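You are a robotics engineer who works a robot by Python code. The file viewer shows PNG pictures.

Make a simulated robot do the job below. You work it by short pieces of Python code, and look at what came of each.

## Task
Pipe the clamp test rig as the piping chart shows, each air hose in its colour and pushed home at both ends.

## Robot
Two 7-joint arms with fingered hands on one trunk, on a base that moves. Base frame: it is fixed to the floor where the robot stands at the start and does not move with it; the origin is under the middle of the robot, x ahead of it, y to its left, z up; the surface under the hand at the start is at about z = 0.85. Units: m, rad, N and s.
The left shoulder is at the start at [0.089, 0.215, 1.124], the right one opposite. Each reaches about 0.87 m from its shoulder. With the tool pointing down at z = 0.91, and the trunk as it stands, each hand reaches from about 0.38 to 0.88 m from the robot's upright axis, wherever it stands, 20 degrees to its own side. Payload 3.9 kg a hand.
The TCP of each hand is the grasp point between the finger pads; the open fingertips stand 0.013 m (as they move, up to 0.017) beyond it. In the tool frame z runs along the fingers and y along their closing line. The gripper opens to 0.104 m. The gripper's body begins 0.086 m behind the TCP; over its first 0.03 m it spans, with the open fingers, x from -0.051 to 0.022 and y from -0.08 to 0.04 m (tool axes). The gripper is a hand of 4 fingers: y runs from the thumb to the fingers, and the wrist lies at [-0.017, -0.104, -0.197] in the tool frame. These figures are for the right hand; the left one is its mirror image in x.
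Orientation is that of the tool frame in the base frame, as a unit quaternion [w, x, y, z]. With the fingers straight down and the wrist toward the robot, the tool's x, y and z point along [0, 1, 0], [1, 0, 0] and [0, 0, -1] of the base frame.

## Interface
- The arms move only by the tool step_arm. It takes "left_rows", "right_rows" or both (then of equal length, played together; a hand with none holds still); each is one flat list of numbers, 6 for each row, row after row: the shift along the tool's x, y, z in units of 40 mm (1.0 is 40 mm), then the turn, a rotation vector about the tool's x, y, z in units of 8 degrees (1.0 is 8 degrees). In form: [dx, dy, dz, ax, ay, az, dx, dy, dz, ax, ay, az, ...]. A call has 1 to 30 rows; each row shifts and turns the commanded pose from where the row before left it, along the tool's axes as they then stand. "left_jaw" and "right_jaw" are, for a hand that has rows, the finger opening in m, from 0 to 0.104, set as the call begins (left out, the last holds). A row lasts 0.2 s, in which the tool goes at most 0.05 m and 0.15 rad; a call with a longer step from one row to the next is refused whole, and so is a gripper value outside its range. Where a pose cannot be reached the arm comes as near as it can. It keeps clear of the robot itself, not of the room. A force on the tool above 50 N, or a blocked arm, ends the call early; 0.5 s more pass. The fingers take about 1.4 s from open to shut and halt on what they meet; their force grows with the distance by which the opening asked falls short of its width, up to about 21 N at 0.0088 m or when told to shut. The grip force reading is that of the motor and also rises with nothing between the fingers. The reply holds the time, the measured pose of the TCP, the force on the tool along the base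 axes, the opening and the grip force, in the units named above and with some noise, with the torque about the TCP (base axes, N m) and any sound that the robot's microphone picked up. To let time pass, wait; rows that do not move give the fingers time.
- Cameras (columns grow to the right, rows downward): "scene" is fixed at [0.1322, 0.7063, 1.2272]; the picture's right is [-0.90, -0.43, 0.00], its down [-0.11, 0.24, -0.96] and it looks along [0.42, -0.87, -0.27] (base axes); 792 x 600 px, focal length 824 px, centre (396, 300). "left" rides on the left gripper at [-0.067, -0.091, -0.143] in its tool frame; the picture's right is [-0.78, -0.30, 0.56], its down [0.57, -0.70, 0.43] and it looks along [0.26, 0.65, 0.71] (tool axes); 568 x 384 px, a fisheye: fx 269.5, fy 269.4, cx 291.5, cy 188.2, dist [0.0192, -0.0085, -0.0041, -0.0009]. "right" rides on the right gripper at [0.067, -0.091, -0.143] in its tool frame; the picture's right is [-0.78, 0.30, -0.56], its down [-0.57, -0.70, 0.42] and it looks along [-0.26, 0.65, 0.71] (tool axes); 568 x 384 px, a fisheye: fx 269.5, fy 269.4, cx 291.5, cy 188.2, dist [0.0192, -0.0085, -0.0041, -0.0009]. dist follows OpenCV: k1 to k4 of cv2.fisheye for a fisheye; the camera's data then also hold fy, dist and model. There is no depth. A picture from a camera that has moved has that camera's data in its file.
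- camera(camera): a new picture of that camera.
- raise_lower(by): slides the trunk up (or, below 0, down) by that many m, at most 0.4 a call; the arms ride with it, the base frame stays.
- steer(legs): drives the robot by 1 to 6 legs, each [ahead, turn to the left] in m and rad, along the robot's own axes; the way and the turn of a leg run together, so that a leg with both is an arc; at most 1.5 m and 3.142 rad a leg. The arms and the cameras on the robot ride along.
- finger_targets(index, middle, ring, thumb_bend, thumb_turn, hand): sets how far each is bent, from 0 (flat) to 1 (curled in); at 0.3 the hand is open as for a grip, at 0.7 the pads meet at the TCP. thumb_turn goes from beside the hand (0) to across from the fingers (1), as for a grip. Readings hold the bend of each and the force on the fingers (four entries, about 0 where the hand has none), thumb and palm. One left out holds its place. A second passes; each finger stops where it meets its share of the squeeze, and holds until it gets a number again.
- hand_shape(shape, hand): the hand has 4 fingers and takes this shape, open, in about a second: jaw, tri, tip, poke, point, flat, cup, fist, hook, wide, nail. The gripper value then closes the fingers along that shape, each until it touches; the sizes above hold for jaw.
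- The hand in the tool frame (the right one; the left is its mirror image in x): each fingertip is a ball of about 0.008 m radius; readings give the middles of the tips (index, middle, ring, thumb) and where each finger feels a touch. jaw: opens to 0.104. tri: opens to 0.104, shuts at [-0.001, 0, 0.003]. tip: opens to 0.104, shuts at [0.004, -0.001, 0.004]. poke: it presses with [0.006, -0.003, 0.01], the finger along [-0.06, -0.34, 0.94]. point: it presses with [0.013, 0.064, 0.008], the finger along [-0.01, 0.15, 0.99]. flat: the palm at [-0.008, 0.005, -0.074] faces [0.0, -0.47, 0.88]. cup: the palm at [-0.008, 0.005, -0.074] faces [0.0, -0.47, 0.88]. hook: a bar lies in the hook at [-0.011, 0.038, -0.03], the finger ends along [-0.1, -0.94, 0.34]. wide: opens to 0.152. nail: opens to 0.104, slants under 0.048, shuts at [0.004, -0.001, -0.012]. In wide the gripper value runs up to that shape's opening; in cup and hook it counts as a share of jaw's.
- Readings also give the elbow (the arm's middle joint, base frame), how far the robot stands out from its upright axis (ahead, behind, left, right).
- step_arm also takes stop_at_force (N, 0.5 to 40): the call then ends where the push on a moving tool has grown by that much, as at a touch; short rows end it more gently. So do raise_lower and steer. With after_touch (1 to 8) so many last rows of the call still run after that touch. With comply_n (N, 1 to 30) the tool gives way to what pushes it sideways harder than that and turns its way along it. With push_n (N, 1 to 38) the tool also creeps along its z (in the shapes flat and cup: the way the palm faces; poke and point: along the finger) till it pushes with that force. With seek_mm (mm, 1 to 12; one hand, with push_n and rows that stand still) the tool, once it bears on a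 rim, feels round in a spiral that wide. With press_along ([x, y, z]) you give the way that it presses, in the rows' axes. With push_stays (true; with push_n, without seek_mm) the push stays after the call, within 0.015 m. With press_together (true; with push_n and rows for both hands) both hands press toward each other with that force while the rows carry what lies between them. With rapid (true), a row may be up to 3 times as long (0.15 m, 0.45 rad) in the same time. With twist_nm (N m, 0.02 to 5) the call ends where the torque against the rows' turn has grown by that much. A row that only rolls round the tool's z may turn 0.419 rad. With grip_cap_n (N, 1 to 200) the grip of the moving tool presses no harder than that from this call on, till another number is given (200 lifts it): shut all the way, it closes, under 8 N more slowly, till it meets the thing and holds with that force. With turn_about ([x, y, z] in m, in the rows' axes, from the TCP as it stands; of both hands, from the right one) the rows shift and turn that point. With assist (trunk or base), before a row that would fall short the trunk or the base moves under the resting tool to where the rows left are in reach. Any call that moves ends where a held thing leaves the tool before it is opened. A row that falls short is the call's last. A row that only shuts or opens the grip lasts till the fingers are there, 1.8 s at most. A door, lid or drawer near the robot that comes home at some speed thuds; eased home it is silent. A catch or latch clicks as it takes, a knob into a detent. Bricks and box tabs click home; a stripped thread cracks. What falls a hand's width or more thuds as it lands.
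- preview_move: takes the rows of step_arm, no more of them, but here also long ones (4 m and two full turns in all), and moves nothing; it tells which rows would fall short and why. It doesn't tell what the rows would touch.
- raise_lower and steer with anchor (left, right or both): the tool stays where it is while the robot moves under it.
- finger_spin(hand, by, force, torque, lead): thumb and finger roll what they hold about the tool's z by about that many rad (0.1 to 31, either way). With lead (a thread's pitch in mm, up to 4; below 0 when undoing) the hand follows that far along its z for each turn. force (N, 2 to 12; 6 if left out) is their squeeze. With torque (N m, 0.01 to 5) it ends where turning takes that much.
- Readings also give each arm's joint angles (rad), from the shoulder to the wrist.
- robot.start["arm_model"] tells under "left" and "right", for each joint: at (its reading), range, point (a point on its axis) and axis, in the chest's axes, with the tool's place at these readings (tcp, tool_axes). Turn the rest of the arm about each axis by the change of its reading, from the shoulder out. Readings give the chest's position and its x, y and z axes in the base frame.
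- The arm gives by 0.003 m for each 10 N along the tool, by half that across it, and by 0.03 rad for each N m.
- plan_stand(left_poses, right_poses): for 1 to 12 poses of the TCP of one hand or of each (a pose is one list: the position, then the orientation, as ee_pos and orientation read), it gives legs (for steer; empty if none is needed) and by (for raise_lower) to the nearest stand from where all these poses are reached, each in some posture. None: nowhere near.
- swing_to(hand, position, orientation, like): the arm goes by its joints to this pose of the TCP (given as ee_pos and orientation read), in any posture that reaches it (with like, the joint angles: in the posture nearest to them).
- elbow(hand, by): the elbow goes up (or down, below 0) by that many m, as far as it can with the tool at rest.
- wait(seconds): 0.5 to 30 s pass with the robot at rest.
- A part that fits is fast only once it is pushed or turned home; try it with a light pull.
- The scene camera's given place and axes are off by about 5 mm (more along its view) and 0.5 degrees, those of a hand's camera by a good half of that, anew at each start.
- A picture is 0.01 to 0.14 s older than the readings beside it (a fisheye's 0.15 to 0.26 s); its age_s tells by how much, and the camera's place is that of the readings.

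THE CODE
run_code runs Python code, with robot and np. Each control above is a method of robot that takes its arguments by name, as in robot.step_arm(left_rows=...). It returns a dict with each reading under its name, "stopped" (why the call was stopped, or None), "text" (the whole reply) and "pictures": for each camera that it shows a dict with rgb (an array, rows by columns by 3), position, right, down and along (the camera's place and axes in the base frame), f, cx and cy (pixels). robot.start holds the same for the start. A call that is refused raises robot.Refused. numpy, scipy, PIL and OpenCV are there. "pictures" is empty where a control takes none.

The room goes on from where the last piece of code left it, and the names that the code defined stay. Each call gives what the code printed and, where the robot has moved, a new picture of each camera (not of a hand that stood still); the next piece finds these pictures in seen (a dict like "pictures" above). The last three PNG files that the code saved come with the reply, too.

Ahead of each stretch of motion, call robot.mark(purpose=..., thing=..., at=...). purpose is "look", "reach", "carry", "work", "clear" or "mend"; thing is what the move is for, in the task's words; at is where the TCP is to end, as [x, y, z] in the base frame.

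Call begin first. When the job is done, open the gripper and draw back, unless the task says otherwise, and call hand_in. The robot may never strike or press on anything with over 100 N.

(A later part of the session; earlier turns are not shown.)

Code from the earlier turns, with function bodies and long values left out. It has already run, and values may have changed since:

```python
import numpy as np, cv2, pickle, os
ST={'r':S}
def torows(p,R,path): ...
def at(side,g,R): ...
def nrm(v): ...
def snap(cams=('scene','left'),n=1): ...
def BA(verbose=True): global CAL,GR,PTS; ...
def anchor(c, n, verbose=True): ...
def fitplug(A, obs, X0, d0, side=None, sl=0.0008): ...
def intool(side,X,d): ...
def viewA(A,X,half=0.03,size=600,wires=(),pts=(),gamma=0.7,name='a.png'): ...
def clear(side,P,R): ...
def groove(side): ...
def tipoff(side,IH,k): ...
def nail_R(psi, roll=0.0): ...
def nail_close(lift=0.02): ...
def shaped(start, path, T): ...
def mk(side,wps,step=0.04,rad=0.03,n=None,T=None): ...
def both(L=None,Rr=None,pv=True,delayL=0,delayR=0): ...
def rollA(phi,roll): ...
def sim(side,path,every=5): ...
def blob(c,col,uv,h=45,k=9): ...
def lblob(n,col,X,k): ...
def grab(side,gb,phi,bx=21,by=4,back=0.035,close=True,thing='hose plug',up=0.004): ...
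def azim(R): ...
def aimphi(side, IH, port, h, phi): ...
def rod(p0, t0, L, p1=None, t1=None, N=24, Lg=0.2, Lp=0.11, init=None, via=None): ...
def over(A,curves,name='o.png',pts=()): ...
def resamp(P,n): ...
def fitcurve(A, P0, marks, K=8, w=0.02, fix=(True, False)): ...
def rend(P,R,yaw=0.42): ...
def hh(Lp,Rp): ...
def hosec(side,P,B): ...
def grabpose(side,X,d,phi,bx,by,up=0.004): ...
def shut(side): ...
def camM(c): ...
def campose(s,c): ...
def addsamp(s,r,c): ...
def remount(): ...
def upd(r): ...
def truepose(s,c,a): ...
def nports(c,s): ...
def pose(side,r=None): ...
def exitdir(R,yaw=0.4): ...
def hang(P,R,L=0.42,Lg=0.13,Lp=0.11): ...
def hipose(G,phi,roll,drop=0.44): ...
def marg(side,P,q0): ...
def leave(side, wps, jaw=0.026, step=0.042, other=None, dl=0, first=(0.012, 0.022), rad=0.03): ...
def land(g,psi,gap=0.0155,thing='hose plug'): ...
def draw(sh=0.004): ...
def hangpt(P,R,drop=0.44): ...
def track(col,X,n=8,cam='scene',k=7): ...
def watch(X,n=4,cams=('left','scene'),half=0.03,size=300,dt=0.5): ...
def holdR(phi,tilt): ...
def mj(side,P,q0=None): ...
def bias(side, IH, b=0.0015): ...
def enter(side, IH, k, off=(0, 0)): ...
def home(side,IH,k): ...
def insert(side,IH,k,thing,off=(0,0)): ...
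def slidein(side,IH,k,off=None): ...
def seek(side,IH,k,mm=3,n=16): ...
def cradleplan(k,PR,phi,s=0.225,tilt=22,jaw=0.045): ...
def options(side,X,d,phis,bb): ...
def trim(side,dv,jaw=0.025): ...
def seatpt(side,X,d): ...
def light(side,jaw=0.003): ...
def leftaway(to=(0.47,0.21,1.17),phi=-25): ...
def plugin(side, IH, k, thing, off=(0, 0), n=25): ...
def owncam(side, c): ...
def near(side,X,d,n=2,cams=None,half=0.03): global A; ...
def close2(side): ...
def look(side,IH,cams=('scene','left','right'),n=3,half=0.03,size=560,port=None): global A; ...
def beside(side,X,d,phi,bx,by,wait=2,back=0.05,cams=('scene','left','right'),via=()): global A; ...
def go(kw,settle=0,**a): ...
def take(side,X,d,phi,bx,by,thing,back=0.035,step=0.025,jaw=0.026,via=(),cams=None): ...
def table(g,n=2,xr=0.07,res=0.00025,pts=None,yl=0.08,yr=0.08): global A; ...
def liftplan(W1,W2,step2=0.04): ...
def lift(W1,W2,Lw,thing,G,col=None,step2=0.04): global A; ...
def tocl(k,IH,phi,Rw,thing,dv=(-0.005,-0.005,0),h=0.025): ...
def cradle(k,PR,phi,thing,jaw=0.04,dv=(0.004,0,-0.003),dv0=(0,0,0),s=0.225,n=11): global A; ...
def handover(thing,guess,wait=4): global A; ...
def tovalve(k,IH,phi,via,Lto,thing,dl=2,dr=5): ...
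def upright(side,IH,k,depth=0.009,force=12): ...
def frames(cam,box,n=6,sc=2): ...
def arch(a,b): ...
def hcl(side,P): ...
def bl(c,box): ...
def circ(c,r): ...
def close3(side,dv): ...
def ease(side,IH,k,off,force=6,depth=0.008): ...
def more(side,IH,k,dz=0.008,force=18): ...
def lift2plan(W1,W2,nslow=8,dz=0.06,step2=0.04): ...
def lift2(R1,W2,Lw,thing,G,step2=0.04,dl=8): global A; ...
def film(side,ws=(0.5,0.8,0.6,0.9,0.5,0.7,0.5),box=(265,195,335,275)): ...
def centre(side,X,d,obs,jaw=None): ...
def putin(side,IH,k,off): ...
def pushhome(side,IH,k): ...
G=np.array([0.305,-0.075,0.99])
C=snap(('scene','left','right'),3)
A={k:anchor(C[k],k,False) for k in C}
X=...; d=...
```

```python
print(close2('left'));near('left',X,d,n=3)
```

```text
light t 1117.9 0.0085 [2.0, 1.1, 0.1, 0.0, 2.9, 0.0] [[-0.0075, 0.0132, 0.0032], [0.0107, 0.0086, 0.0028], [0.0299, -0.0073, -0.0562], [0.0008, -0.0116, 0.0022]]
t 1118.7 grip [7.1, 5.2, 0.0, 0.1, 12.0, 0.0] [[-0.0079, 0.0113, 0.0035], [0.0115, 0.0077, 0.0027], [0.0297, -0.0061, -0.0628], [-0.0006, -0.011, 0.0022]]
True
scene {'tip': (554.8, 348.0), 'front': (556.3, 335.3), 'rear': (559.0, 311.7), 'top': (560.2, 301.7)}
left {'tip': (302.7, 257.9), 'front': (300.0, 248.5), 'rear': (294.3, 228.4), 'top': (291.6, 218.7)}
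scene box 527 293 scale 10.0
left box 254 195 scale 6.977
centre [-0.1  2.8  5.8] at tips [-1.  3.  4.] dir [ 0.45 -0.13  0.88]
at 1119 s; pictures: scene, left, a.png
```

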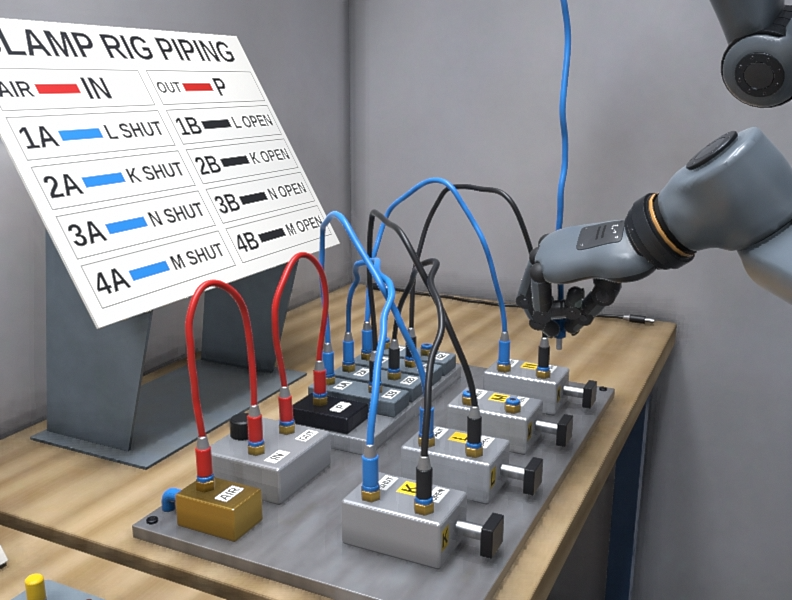

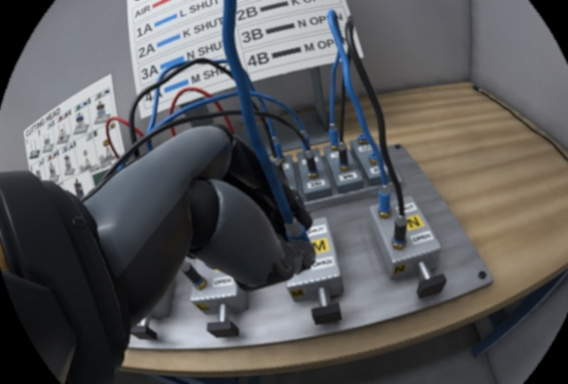

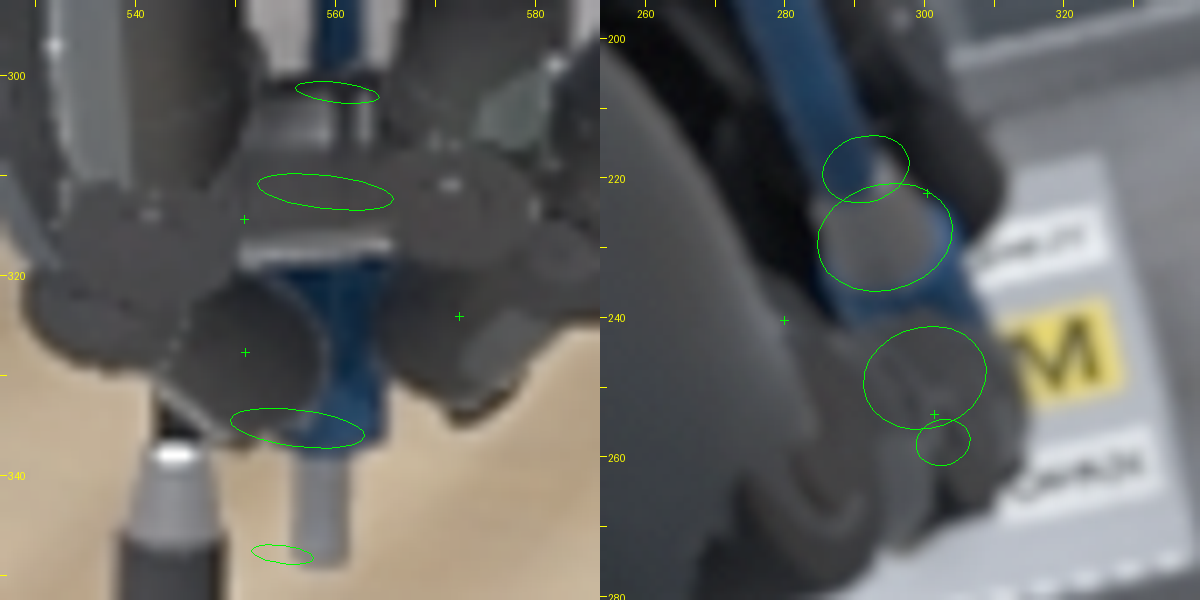

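```python
X,d=fitplug(A,[('scene','tip',(558.4,348.3),.5),('scene','front',(558.8,336.2),.5),('scene','top',(559.8,301.5),.9),('left','rear',(293.3,229.5),.7),('left','top',(289.3,220.5),.7)],X,d,side='left',sl=0.0015)
IHL=intool('left',X,d);IHL=(IHL[0],nrm([0.23,IHL[1][1],0.96]));SKIP={'MS'}
Pi=aimphi('left',IHL,PTS['MS'],-0.014,10);print({k:v for k,v in clear('left',*Pi).items() if v[0]<0.02},mj('left',Pi),hcl('left',Pi))
P1=at('right',(0.335,-0.284,1.125),holdR(-12,12));print(mj('right',P1),hcl('right',P1))
X,d=tocl('MS',IHL,10,[at('right',(0.385,-0.225,1.29),rollA(18,12)),P1],'fourth blue hose to M SHUT',dv=(-0.02,-0.003,0),h=0.032)
```

```text
res [-0.2  0.5  0.1 -0.6  0.5  0.9 -0.6  0.8  0.1 -1.  -0.4  1.4  0.  -0.1  0.1]
in tool: centre [0.7 1.  5.3] dir [ 0.424 -0.196  0.884]
centre [ 0.3178 -0.0551  0.9935] dir [-0.016 -0.004 -1.   ] tip [ 0.3174 -0.0552  0.9685]
{'blocks': (0.015, 12), 'ports': (0.014, 13)} (0.75, 2) {'L-': 0.046, 'L+': 0.037, 'K+': 0.09, 'K-': 0.039, 'N+': 0.082, 'N-': 0.073}
(0.14, 4) {'L-': 0.3, 'L+': 0.313, 'K+': 0.309, 'K-': 0.281, 'N+': 0.172, 'N-': 0.152}
rows 13 hand-hand (0.165, 10, 22, 13)
  left {} q [ 0.37  0.36 -1.17  1.59 -0.38 -1.11  1.69] elbow [0.07 0.29 1.15]
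  right {} q [-0.23  0.48 -0.02  2.4   0.36 -1.43  0.6 ] elbow [-0.09 -0.35  1.15]
  n 13 margin 0.05 row 8 joint 4 end q [-0.23  0.48 -0.02  2.4   0.36 -1.43  0.6 ] elbow [-0.09 -0.35  1.15]
left t 1122.1  [ 0.4005 -0.0405  0.9472] F [0.1, 0.5, 0.5] ff [13.0, 5.0, 0.1, 0.1, 10.1] 
right t 1122.1  [ 0.3351 -0.2875  1.1129] F [0.7, 0.9, 0.7] ff [6.5, 0.0, 0.0, 0.0, 6.2] 
scene {'tip': (469.5, 387.4), 'front': (469.9, 375.5), 'rear': (470.5, 353.1), 'top': (470.8, 343.7)} port [469.1 391.2]
left {'tip': (310.0, 258.9), 'front': (303.4, 250.2), 'rear': (289.4, 231.6), 'top': (282.8, 222.8)} port [311.5 261.3]
right {'tip': (83.2, 192.7), 'front': (81.1, 187.9), 'rear': (77.1, 178.2), 'top': (75.4, 173.9)} port [ 83.8 193.9]
scene box 440 342 scale 9.655
left box 260 206 scale 6.829
right box 61 167 scale 14.737
tip off [-0.2 -0.3  4. ] [[-0.0078, 0.0131, 0.0044], [0.01, 0.0006, 0.0023], [0.0297, -0.0039, -0.0658], [0.0005, -0.0086, 0.0024]]
at 1122 s; pictures: scene, right, left, a.png
```

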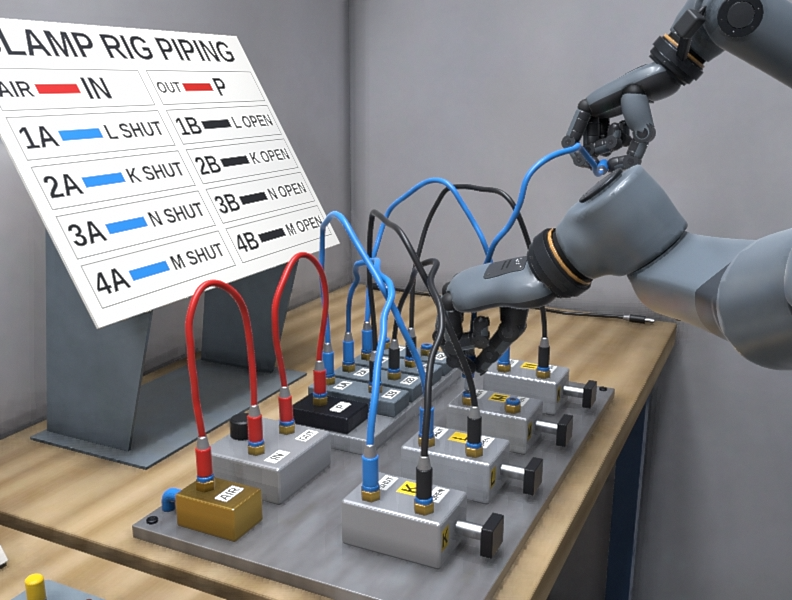

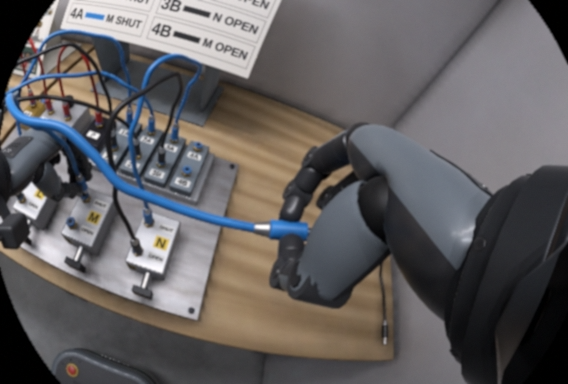

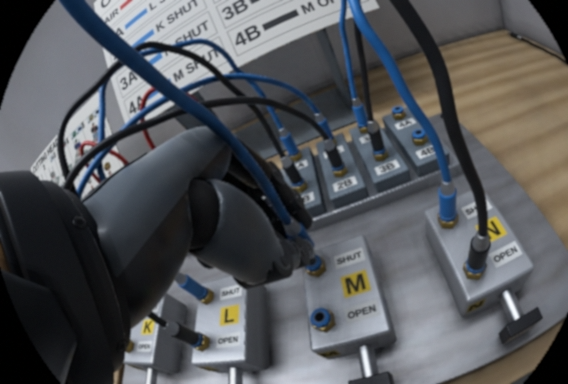

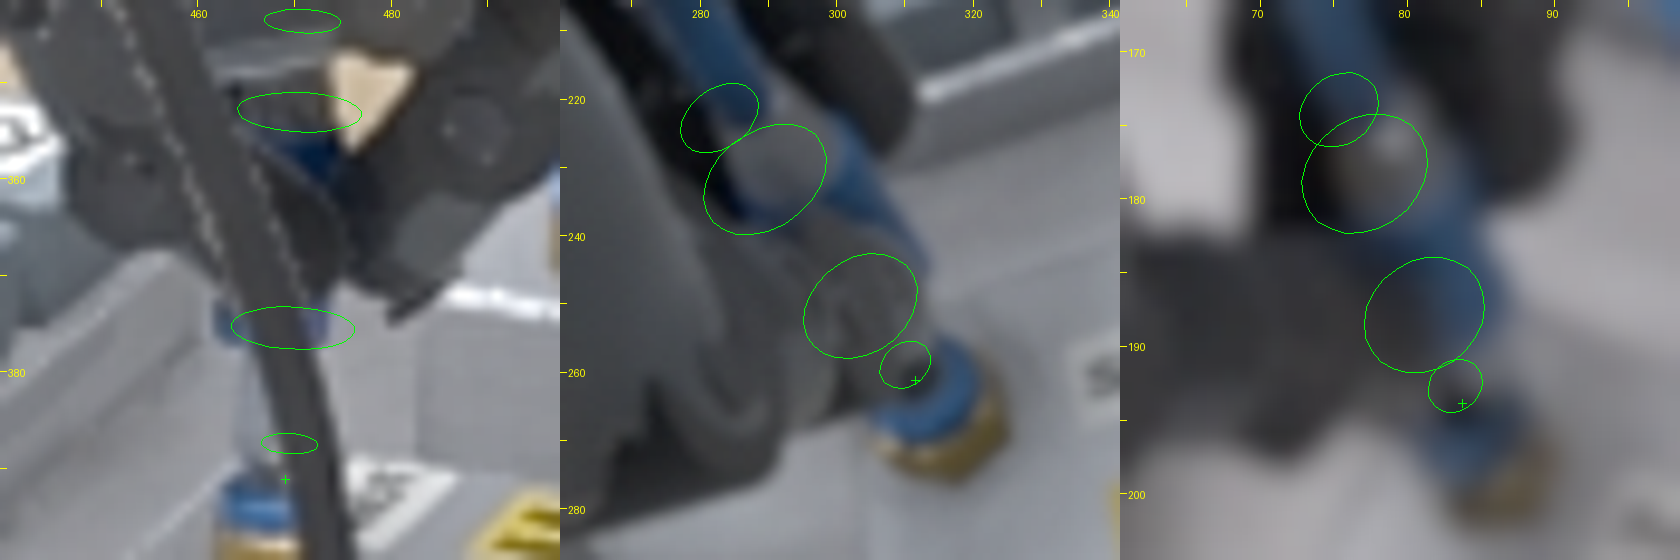

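```python
C=snap(('scene','left','right'),8);A={k:anchor(C[k],k,False) for k in C}
viewA(A,PTS['MS']+[0,0,0.022],0.032,620,gamma=0.55)
```

```text
scene box 438 339 scale 10.0
left box 256 202 scale 7.045
right box 60 165 scale 15.5
at 1122 s; pictures: a.png
```

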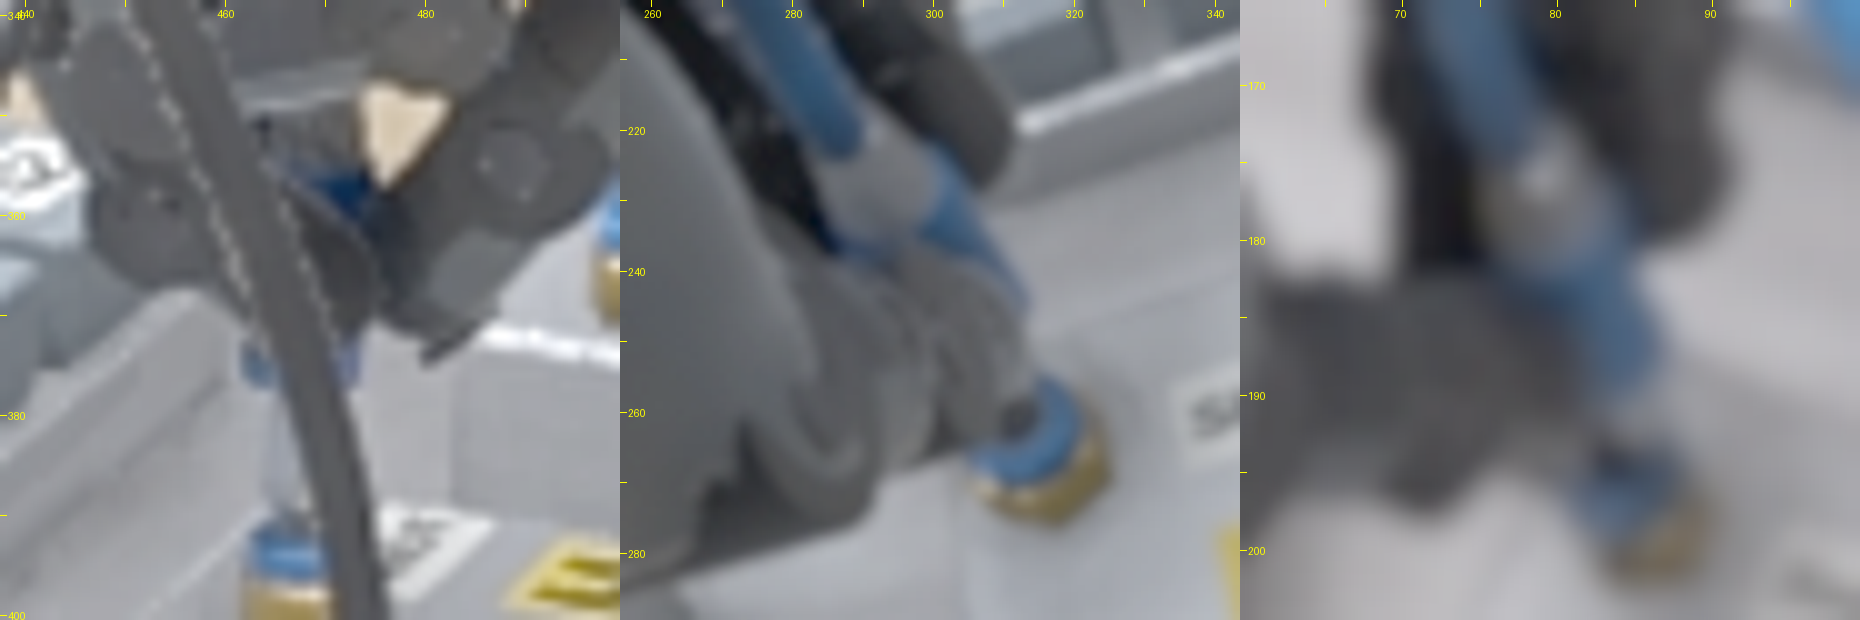

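```python
X,d=fitplug(A,[('scene','tip',(466.5,387.8),.6),('scene','front',(467.6,375.5),.5),('left','rear',(293.7,229.5),.7),('left','top',(287.7,221),.7),('right','top',(78,174.5),.8),('right','rear',(79.7,178.5),.7),('right','front',(83.3,187),.7),('right','tip',(85.7,191.7),.7)],X,d)
IHL=intool('left',X,d);print(IHL,(X+d*0.025-PTS['MS'])*1000)
Pg=aimphi('left',IHL,PTS['MS'],0.003,10)
robot.mark(purpose='work',thing='fourth blue hose into M SHUT',at=[float(v) for v in Pg[0]-[0,0,0.017]])
r=go(both(mk('left',[Pg],n=3),None),settle=4);print(r['left_fingertips'])
X,d=look('left',IHL,port='MS',n=5,size=620)
```

```text
res [ 0.  -0.3  0.   0.4  0.1 -0.2  0.1 -0.1 -0.4  0.1 -0.3 -0.   0.3  0.3 -0.2 -0.2  0.1 -0.1]
centre [ 0.4054 -0.042   0.9419] dir [ 0.05   0.028 -0.998] tip [ 0.4067 -0.0413  0.917 ]
(array([-0.0015,  0.0029,  0.0077]), array([ 0.245 , -0.14  ,  0.9594])) [ 3.6386 -2.0498  2.5252]
rows 3 hand-hand (0.168, 0, 22, 13)
  left {} q [ 0.37  0.36 -1.14  1.62 -0.31 -1.11  1.65] elbow [0.07 0.29 1.15]
left t 1123.6  [ 0.4    -0.037   0.9489] F [0.7, -0.4, -0.2] ff [14.5, 5.5, 0.1, 0.0, 10.6] 
[[-0.0078, 0.0131, 0.0044], [0.01, 0.0006, 0.0023], [0.0297, -0.0039, -0.0658], [0.0005, -0.0086, 0.0024]]
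scene {'tip': (468.7, 387.4), 'front': (469.1, 375.5), 'rear': (469.8, 353.1), 'top': (470.1, 343.7)} port [469.1 391.2]
left {'tip': (312.2, 255.0), 'front': (306.3, 246.9), 'rear': (293.7, 229.4), 'top': (287.7, 221.0)} port [313.4 258.1]
right {'tip': (83.4, 192.1), 'front': (81.3, 187.3), 'rear': (77.2, 177.7), 'top': (75.5, 173.4)} port [ 83.6 193.8]
scene box 440 342 scale 10.69
left box 263 203 scale 7.561
right box 61 166 scale 16.316
tip off [ 0.7 -0.5  3.8] [[-0.0078, 0.0131, 0.0044], [0.01, 0.0006, 0.0023], [0.0297, -0.0039, -0.0658], [0.0005, -0.0086, 0.0024]]
at 1124 s; pictures: scene, left, a.png
```

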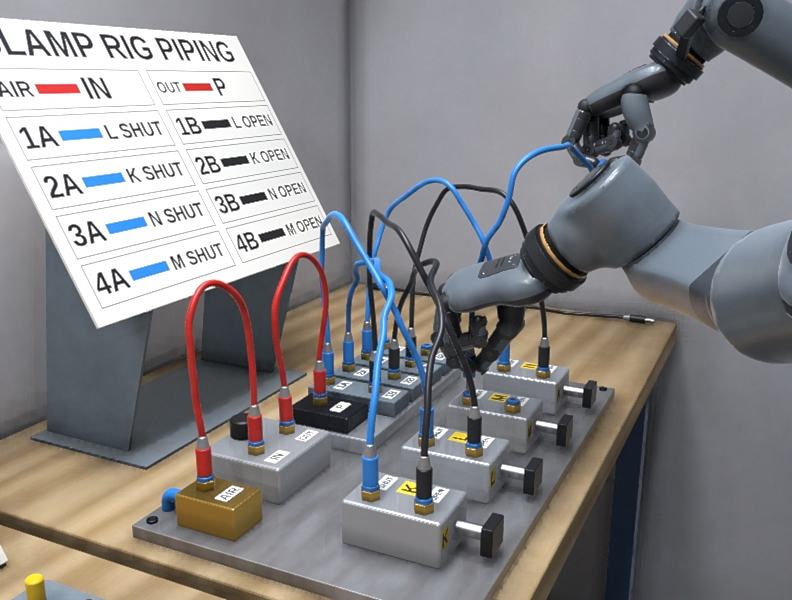

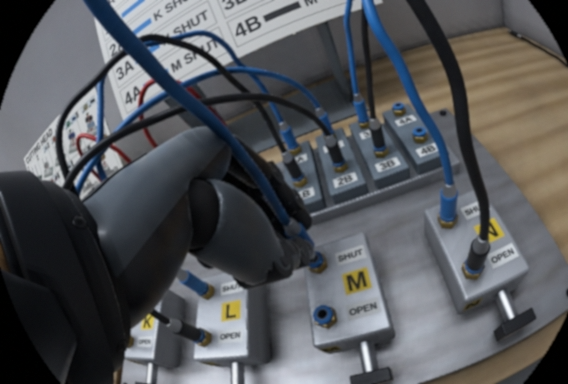

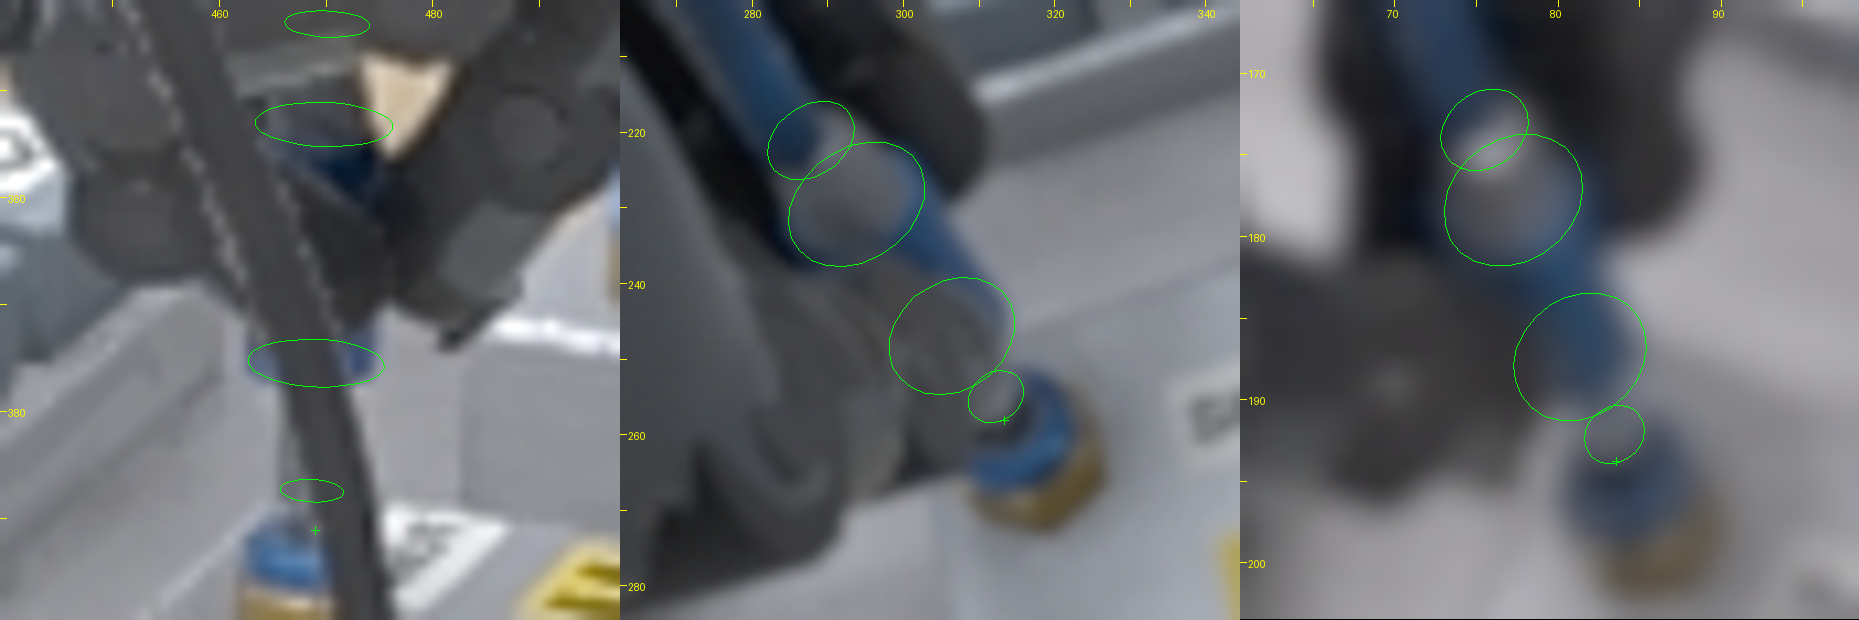

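```python
def putin(side,IH,k,off):
    p,R=pose(side);e=tipoff(side,IH,k);o=np.r_[off,0];z0=ST['r'][side+'_ee_pos'][2];e0=e[2]
    path=[(p-o-[0,0,max(0,e[2]-0.003)],R)]+[(p-o-[0,0,e[2]-z],R) for z in (min(0.001,e[2]-0.0005),-0.0015,-0.0042)]
    r=upd(robot.step_arm(**{side+'_rows':torows(p,R,path)},stop_at_force=7));e=tipoff(side,IH,k);ez=e0+r[side+'_ee_pos'][2]-z0
    print('ease',r['t'],r['stopped'] and r['stopped'][:16],np.round(e*1000,1),round(ez*1000,1),r[side+'_force'],r[side+'_finger forces'])
    if r['stopped'] or min(ez,e[2])>-0.002 or r[side+'_force'][2]>5: return None
    return pushhome(side,IH,k)
h=putin('left',IHL,'MS',np.array([0.0008,-0.0003]))
X,d=look('left',IHL,port='MS',n=3,size=620)
```

```text
ease 1124.7 None [-0.1  0.2 -2.7] -1.5 [-0.4, 0.2, 1.5] [14.6, 5.2, 0.0, 0.1, 11.3, 0.0]
None [ -2.2  -1.7 -17.6] [-5.0, 0.3, 15.6] [13.4, 0.0, 0.1, 0.0, 21.3, 0.0] snap
scene {'tip': (471.2, 406.9), 'front': (471.7, 395.2), 'rear': (472.6, 373.2), 'top': (473.0, 364.0)} port [469.1 391.2]
left {'tip': (312.3, 255.0), 'front': (306.4, 246.9), 'rear': (293.7, 229.4), 'top': (287.7, 221.0)} port [301.6 241.7]
right {'tip': (87.3, 200.5), 'front': (85.2, 196.2), 'rear': (81.2, 187.5), 'top': (79.4, 183.7)} port [ 84.3 192.9]
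scene box 443 363 scale 11.071
left box 263 203 scale 7.561
right box 66 176 scale 17.222
tip off [ -2.2  -1.7 -17.6] [[-0.0083, 0.0158, 0.0048], [0.0109, -0.0001, 0.0003], [0.0297, -0.0039, -0.0658], [0.0, -0.0057, 0.0]]
at 1127 s; pictures: scene, left, a.png
```

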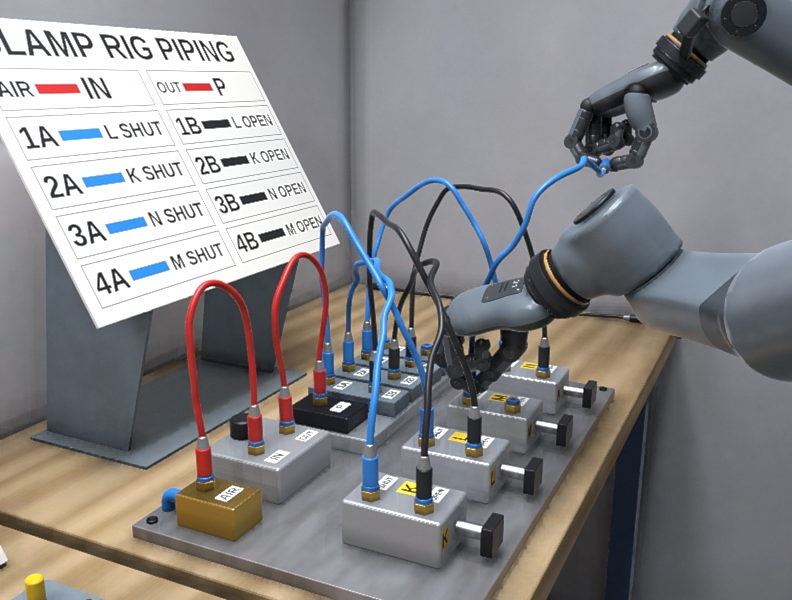

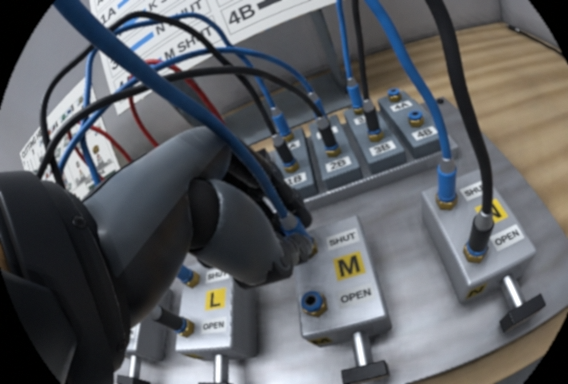

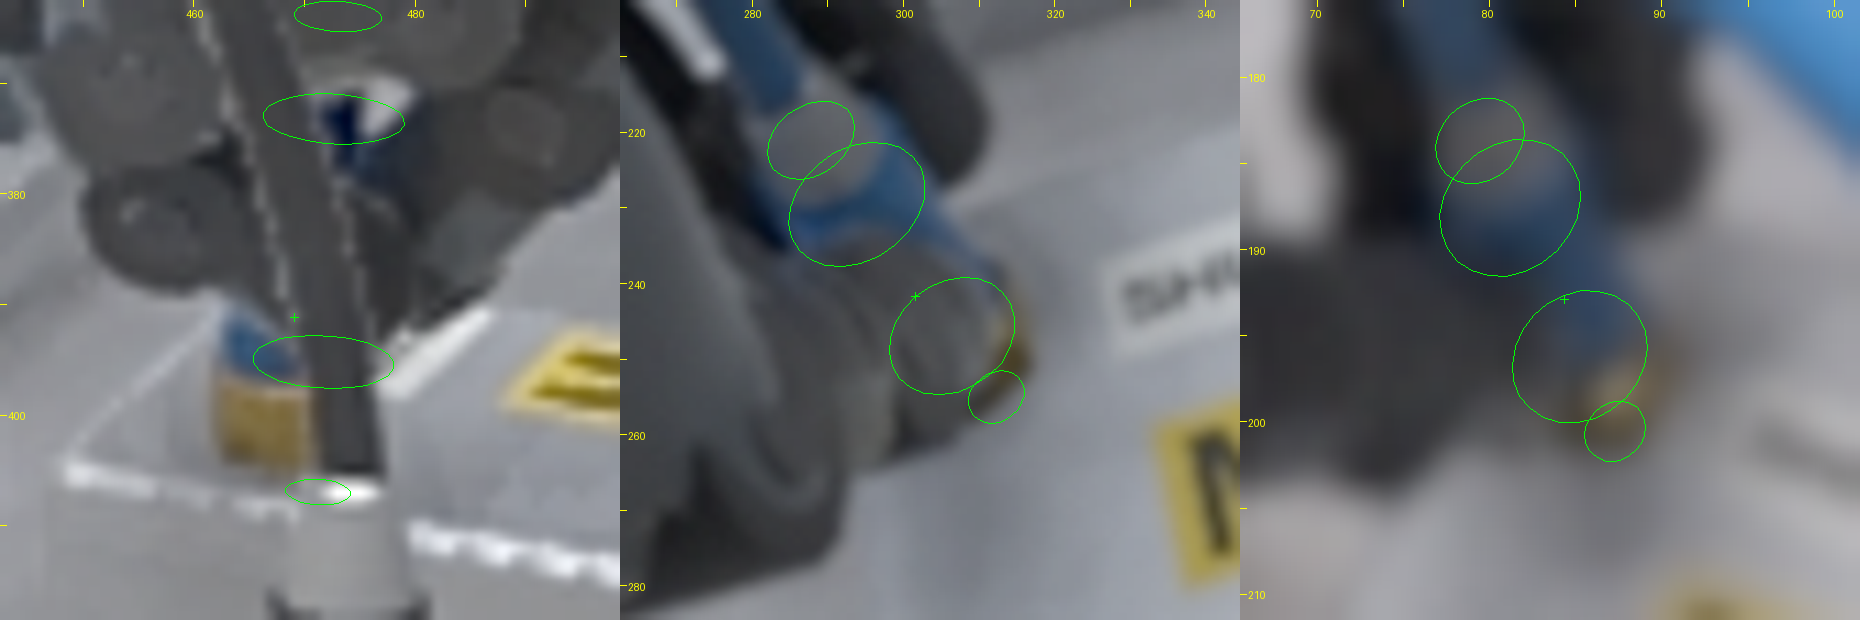

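```python
import inspect
import linecache,re
ks=sorted([k for k in linecache.cache if re.match(r'code\d+',k)],key=lambda s:int(s[4:]))
N=int(ks[-1][4:])
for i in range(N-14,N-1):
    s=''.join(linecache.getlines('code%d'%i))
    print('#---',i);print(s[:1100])
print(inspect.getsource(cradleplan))
C=snap(('scene','left','right'),4);A={k:anchor(C[k],k,False) for k in C}
cv0=rod(PTS['MS']+[0,0,0.033],[0,0,1],0.42,*rend(*pose('right')),Lg=0.13)
over(A,[cv0]);print(np.round(cv0[::2],3).tolist())
```

```text
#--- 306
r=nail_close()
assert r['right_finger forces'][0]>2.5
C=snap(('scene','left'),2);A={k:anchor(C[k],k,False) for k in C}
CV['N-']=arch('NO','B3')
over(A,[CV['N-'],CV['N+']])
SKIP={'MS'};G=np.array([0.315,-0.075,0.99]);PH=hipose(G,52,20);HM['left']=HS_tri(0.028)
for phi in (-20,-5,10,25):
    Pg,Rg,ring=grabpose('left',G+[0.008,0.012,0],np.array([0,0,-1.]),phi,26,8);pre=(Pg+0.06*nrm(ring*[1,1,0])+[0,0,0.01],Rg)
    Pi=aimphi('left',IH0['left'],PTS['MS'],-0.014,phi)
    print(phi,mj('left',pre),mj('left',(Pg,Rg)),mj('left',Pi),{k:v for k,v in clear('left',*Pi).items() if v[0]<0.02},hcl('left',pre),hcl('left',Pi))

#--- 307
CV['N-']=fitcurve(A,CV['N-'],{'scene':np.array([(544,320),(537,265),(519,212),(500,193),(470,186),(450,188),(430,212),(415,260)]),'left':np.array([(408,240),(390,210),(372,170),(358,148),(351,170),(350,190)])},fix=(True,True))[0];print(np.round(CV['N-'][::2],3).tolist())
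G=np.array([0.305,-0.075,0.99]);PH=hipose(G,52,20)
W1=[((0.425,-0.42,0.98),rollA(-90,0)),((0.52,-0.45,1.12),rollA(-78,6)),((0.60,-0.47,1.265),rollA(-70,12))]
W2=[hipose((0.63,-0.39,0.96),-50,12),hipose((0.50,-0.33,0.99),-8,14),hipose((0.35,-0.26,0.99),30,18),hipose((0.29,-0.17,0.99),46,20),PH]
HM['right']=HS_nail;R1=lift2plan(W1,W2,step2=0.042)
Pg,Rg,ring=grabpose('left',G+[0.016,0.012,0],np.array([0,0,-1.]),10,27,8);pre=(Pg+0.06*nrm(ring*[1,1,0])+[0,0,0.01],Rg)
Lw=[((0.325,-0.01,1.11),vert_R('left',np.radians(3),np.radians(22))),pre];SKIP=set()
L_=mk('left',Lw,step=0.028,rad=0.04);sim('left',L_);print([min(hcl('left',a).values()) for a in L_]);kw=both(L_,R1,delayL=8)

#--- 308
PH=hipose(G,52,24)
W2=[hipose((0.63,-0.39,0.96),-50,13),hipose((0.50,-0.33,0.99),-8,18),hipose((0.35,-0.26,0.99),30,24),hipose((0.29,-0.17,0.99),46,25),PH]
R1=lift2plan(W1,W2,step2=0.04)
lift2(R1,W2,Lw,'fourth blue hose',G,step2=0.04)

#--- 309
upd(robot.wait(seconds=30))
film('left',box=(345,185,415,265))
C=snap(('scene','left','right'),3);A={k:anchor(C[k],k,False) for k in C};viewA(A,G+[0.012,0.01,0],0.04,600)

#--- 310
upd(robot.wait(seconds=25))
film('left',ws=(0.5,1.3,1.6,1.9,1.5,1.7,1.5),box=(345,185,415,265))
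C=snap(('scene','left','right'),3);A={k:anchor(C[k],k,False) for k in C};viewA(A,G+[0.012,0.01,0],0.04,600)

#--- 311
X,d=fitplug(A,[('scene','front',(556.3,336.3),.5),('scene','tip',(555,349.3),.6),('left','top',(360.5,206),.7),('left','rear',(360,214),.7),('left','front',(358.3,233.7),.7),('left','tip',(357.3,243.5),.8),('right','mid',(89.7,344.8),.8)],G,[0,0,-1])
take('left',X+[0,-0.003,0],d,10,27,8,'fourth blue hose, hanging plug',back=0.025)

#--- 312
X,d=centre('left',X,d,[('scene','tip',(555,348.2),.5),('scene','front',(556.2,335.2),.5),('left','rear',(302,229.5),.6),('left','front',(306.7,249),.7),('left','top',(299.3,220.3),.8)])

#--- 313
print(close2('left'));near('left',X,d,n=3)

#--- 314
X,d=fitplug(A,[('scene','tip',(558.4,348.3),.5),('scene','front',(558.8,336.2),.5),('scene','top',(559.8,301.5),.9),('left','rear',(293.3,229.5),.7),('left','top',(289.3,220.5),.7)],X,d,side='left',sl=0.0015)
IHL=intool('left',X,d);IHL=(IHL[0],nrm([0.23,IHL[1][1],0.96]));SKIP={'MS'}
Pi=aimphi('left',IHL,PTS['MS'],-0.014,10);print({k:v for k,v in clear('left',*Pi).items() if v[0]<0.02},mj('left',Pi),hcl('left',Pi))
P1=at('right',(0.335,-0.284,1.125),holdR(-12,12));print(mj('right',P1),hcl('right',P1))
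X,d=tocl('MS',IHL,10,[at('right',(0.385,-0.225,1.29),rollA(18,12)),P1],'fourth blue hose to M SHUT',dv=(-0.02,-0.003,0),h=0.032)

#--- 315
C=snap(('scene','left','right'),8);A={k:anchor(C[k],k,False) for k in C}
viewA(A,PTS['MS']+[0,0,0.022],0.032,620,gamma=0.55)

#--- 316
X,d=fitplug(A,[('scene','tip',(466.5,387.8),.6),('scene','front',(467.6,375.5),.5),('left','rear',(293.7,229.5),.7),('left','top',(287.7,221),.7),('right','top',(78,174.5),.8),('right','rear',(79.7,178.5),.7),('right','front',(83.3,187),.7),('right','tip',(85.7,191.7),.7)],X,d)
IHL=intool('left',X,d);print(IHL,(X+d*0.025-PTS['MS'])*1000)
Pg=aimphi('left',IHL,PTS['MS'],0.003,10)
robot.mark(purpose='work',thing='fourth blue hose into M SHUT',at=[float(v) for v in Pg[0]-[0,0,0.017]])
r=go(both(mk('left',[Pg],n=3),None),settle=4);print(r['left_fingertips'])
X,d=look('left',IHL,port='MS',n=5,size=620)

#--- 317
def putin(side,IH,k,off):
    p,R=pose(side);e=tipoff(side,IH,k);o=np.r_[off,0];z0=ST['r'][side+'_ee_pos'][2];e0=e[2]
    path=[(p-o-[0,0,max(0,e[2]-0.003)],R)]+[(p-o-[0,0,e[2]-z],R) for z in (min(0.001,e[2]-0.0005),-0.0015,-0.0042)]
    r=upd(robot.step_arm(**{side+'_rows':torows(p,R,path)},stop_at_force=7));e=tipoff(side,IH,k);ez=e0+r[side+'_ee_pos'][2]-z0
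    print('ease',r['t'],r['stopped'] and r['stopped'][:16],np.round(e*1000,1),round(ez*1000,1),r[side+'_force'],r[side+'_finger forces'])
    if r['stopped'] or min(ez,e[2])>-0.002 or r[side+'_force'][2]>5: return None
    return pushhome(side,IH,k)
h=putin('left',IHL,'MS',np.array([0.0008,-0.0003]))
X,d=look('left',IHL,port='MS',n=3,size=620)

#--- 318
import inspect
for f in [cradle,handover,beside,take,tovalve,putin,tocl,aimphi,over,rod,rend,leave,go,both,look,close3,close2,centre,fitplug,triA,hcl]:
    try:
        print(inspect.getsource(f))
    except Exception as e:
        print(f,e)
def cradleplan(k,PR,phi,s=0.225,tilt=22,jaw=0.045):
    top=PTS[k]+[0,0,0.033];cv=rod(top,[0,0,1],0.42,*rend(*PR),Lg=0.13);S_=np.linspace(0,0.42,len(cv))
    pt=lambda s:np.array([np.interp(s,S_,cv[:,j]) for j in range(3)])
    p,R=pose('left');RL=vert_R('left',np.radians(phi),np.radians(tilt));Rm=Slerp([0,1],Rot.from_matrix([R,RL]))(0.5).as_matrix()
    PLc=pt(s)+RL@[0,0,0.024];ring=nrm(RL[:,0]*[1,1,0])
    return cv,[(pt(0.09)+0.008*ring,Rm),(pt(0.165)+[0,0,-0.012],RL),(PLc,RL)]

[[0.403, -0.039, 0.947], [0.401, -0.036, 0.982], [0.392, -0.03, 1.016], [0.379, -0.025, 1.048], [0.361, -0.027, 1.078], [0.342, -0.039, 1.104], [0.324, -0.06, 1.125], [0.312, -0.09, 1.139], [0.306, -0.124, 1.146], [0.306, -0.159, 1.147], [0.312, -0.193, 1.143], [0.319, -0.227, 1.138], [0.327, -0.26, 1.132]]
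at 1127 s; pictures: none, as the robot has not moved
```

```python
import os; print(os.getcwd(),[f for f in os.listdir('.') if f.endswith('png')])
over(A,[cv0],name='o2.png')
```

```text
/workdir/runs/start0 ['a1.png', 'a2.png', 'a.png', 'c.png', 's.png', 'h.png', 'a0.png', 'o2.png', 'o.png', 'b.png']
at 1127 s; pictures: none, as the robot has not moved
```

View /workdir/runs/start0/o2.png

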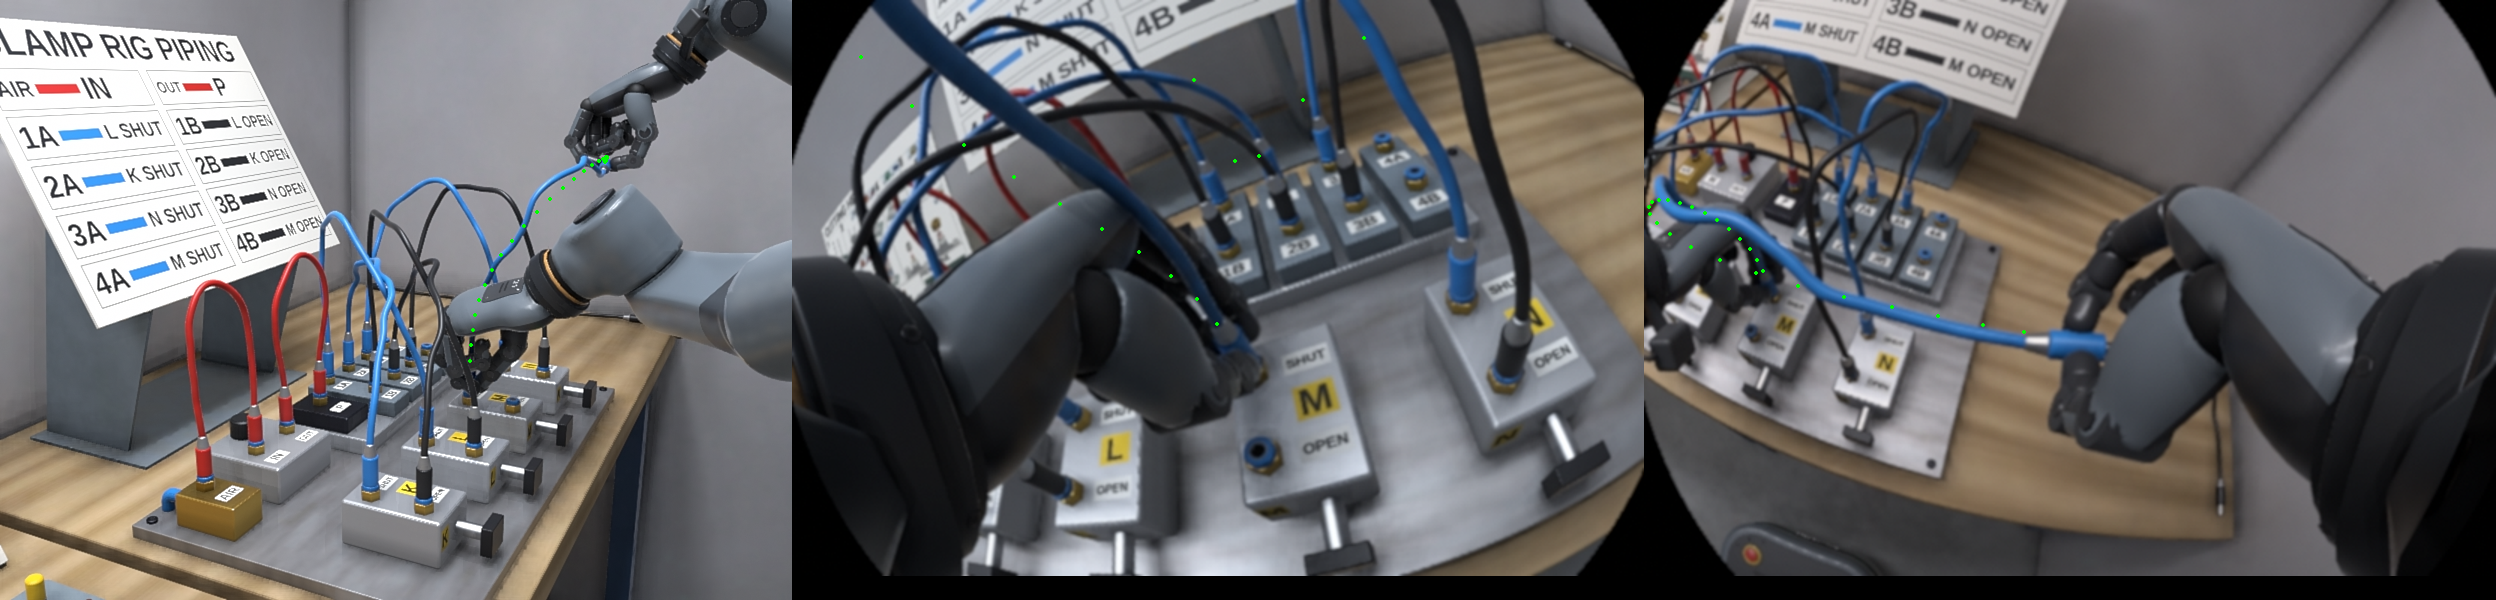

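```python
res=fitcurve(A,cv0,{'scene':np.array([(492,272),(510,250),(527,225),(532,205),(545,185),(565,170)]),'left':np.array([(286.7,223),(265,187),(238.7,143),(192,103),(138.7,66.7),(92,33),(65,3)]),'right':np.array([(270.7,228),(204,216.7),(137,202),(104,180),(70.7,153),(37,143),(16,133)])},fix=(True,True))
cv1=res[0];print(np.round(resamp(cv1,13)[0],3).tolist())
over(A,[cv1],name='o2.png')
for x,ph in ((0.34,-8),(0.34,-14),(0.33,-8),(0.35,-8)):
    PR=at('right',(x,-0.27,1.025),holdR(ph,30));cv,W=cradleplan('MS',PR,8);print(x,ph,np.round([w[0] for w in W],3).tolist(),[mj('left',w) for w in W],mj('right',PR),hcl('left',W[-1]),hcl('right',PR))
    print(np.round(cv[::2],3).tolist())
```

```text
[[0.403, -0.039, 0.948], [0.407, -0.041, 0.982], [0.398, -0.042, 1.016], [0.38, -0.042, 1.046], [0.362, -0.042, 1.075], [0.347, -0.044, 1.107], [0.332, -0.061, 1.133], [0.32, -0.09, 1.147], [0.314, -0.124, 1.153], [0.311, -0.159, 1.151], [0.312, -0.193, 1.145], [0.316, -0.227, 1.137], [0.325, -0.26, 1.13]]
0.34 -8 [[0.382, -0.017, 1.033], [0.336, -0.035, 1.076], [0.302, -0.087, 1.084]] [(0.54, 4), (0.35, 4), (0.39, 4)] (0.35, 4) {'L-': 0.133, 'L+': 0.131, 'K+': 0.178, 'K-': 0.112, 'N+': 0.09, 'N-': 0.053} {'L-': 0.27, 'L+': 0.296, 'K+': 0.27, 'K-': 0.236, 'N+': 0.135, 'N-': 0.123}
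[[0.403, -0.039, 0.947], [0.4, -0.035, 0.982], [0.391, -0.028, 1.015], [0.375, -0.023, 1.046], [0.353, -0.026, 1.073], [0.329, -0.039, 1.093], [0.307, -0.064, 1.105], [0.294, -0.097, 1.106], [0.291, -0.13, 1.098], [0.296, -0.162, 1.085], [0.307, -0.192, 1.069], [0.32, -0.22, 1.053], [0.332, -0.248, 1.037]]
0.34 -14 [[0.385, -0.016, 1.034], [0.343, -0.033, 1.08], [0.311, -0.086, 1.089]] [(0.55, 4), (0.36, 4), (0.4, 4)] (0.33, 4) {'L-': 0.127, 'L+': 0.125, 'K+': 0.172, 'K-': 0.107, 'N+': 0.084, 'N-': 0.049} {'L-': 0.273, 'L+': 0.299, 'K+': 0.272, 'K-': 0.239, 'N+': 0.137, 'N-': 0.124}
[[0.403, -0.039, 0.947], [0.401, -0.035, 0.982], [0.393, -0.027, 1.015], [0.379, -0.022, 1.047], [0.359, -0.024, 1.075], [0.337, -0.038, 1.098], [0.317, -0.063, 1.11], [0.304, -0.096, 1.111], [0.3, -0.129, 1.103], [0.305, -0.161, 1.088], [0.314, -0.19, 1.071], [0.325, -0.218, 1.054], [0.335, -0.247, 1.037]]
0.33 -8 [[0.381, -0.017, 1.033], [0.333, -0.035, 1.074], [0.297, -0.085, 1.081]] [(0.54, 4), (0.35, 4), (0.38, 4)] (0.33, 4) {'L-': 0.134, 'L+': 0.133, 'K+': 0.181, 'K-': 0.114, 'N+': 0.094, 'N-': 0.057} {'L-': 0.275, 'L+': 0.302, 'K+': 0.277, 'K-': 0.241, 'N+': 0.138, 'N-': 0.124}
[[0.403, -0.039, 0.947], [0.4, -0.036, 0.982], [0.391, -0.028, 1.015], [0.374, -0.024, 1.045], [0.351, -0.026, 1.072], [0.326, -0.039, 1.091], [0.303, -0.063, 1.102], [0.288, -0.095, 1.103], [0.284, -0.129, 1.096], [0.288, -0.161, 1.084], [0.298, -0.191, 1.069], [0.31, -0.219, 1.053], [0.322, -0.248, 1.037]]
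0.35 -8 [[0.383, -0.016, 1.033], [0.339, -0.035, 1.078], [0.307, -0.088, 1.086]] [(0.55, 4), (0.36, 4), (0.4, 4)] (0.38, 4) {'L-': 0.131, 'L+': 0.129, 'K+': 0.175, 'K-': 0.11, 'N+': 0.086, 'N-': 0.05} {'L-': 0.265, 'L+': 0.29, 'K+': 0.263, 'K-': 0.231, 'N+': 0.133, 'N-': 0.123}
[[0.403, -0.039, 0.947], [0.4, -0.035, 0.982], [0.392, -0.028, 1.015], [0.376, -0.023, 1.046], [0.355, -0.025, 1.074], [0.332, -0.04, 1.095], [0.312, -0.066, 1.107], [0.3, -0.098, 1.108], [0.298, -0.132, 1.1], [0.305, -0.164, 1.086], [0.316, -0.192, 1.07], [0.33, -0.22, 1.053], [0.342, -0.248, 1.037]]
at 1127 s; pictures: none, as the robot has not moved
```

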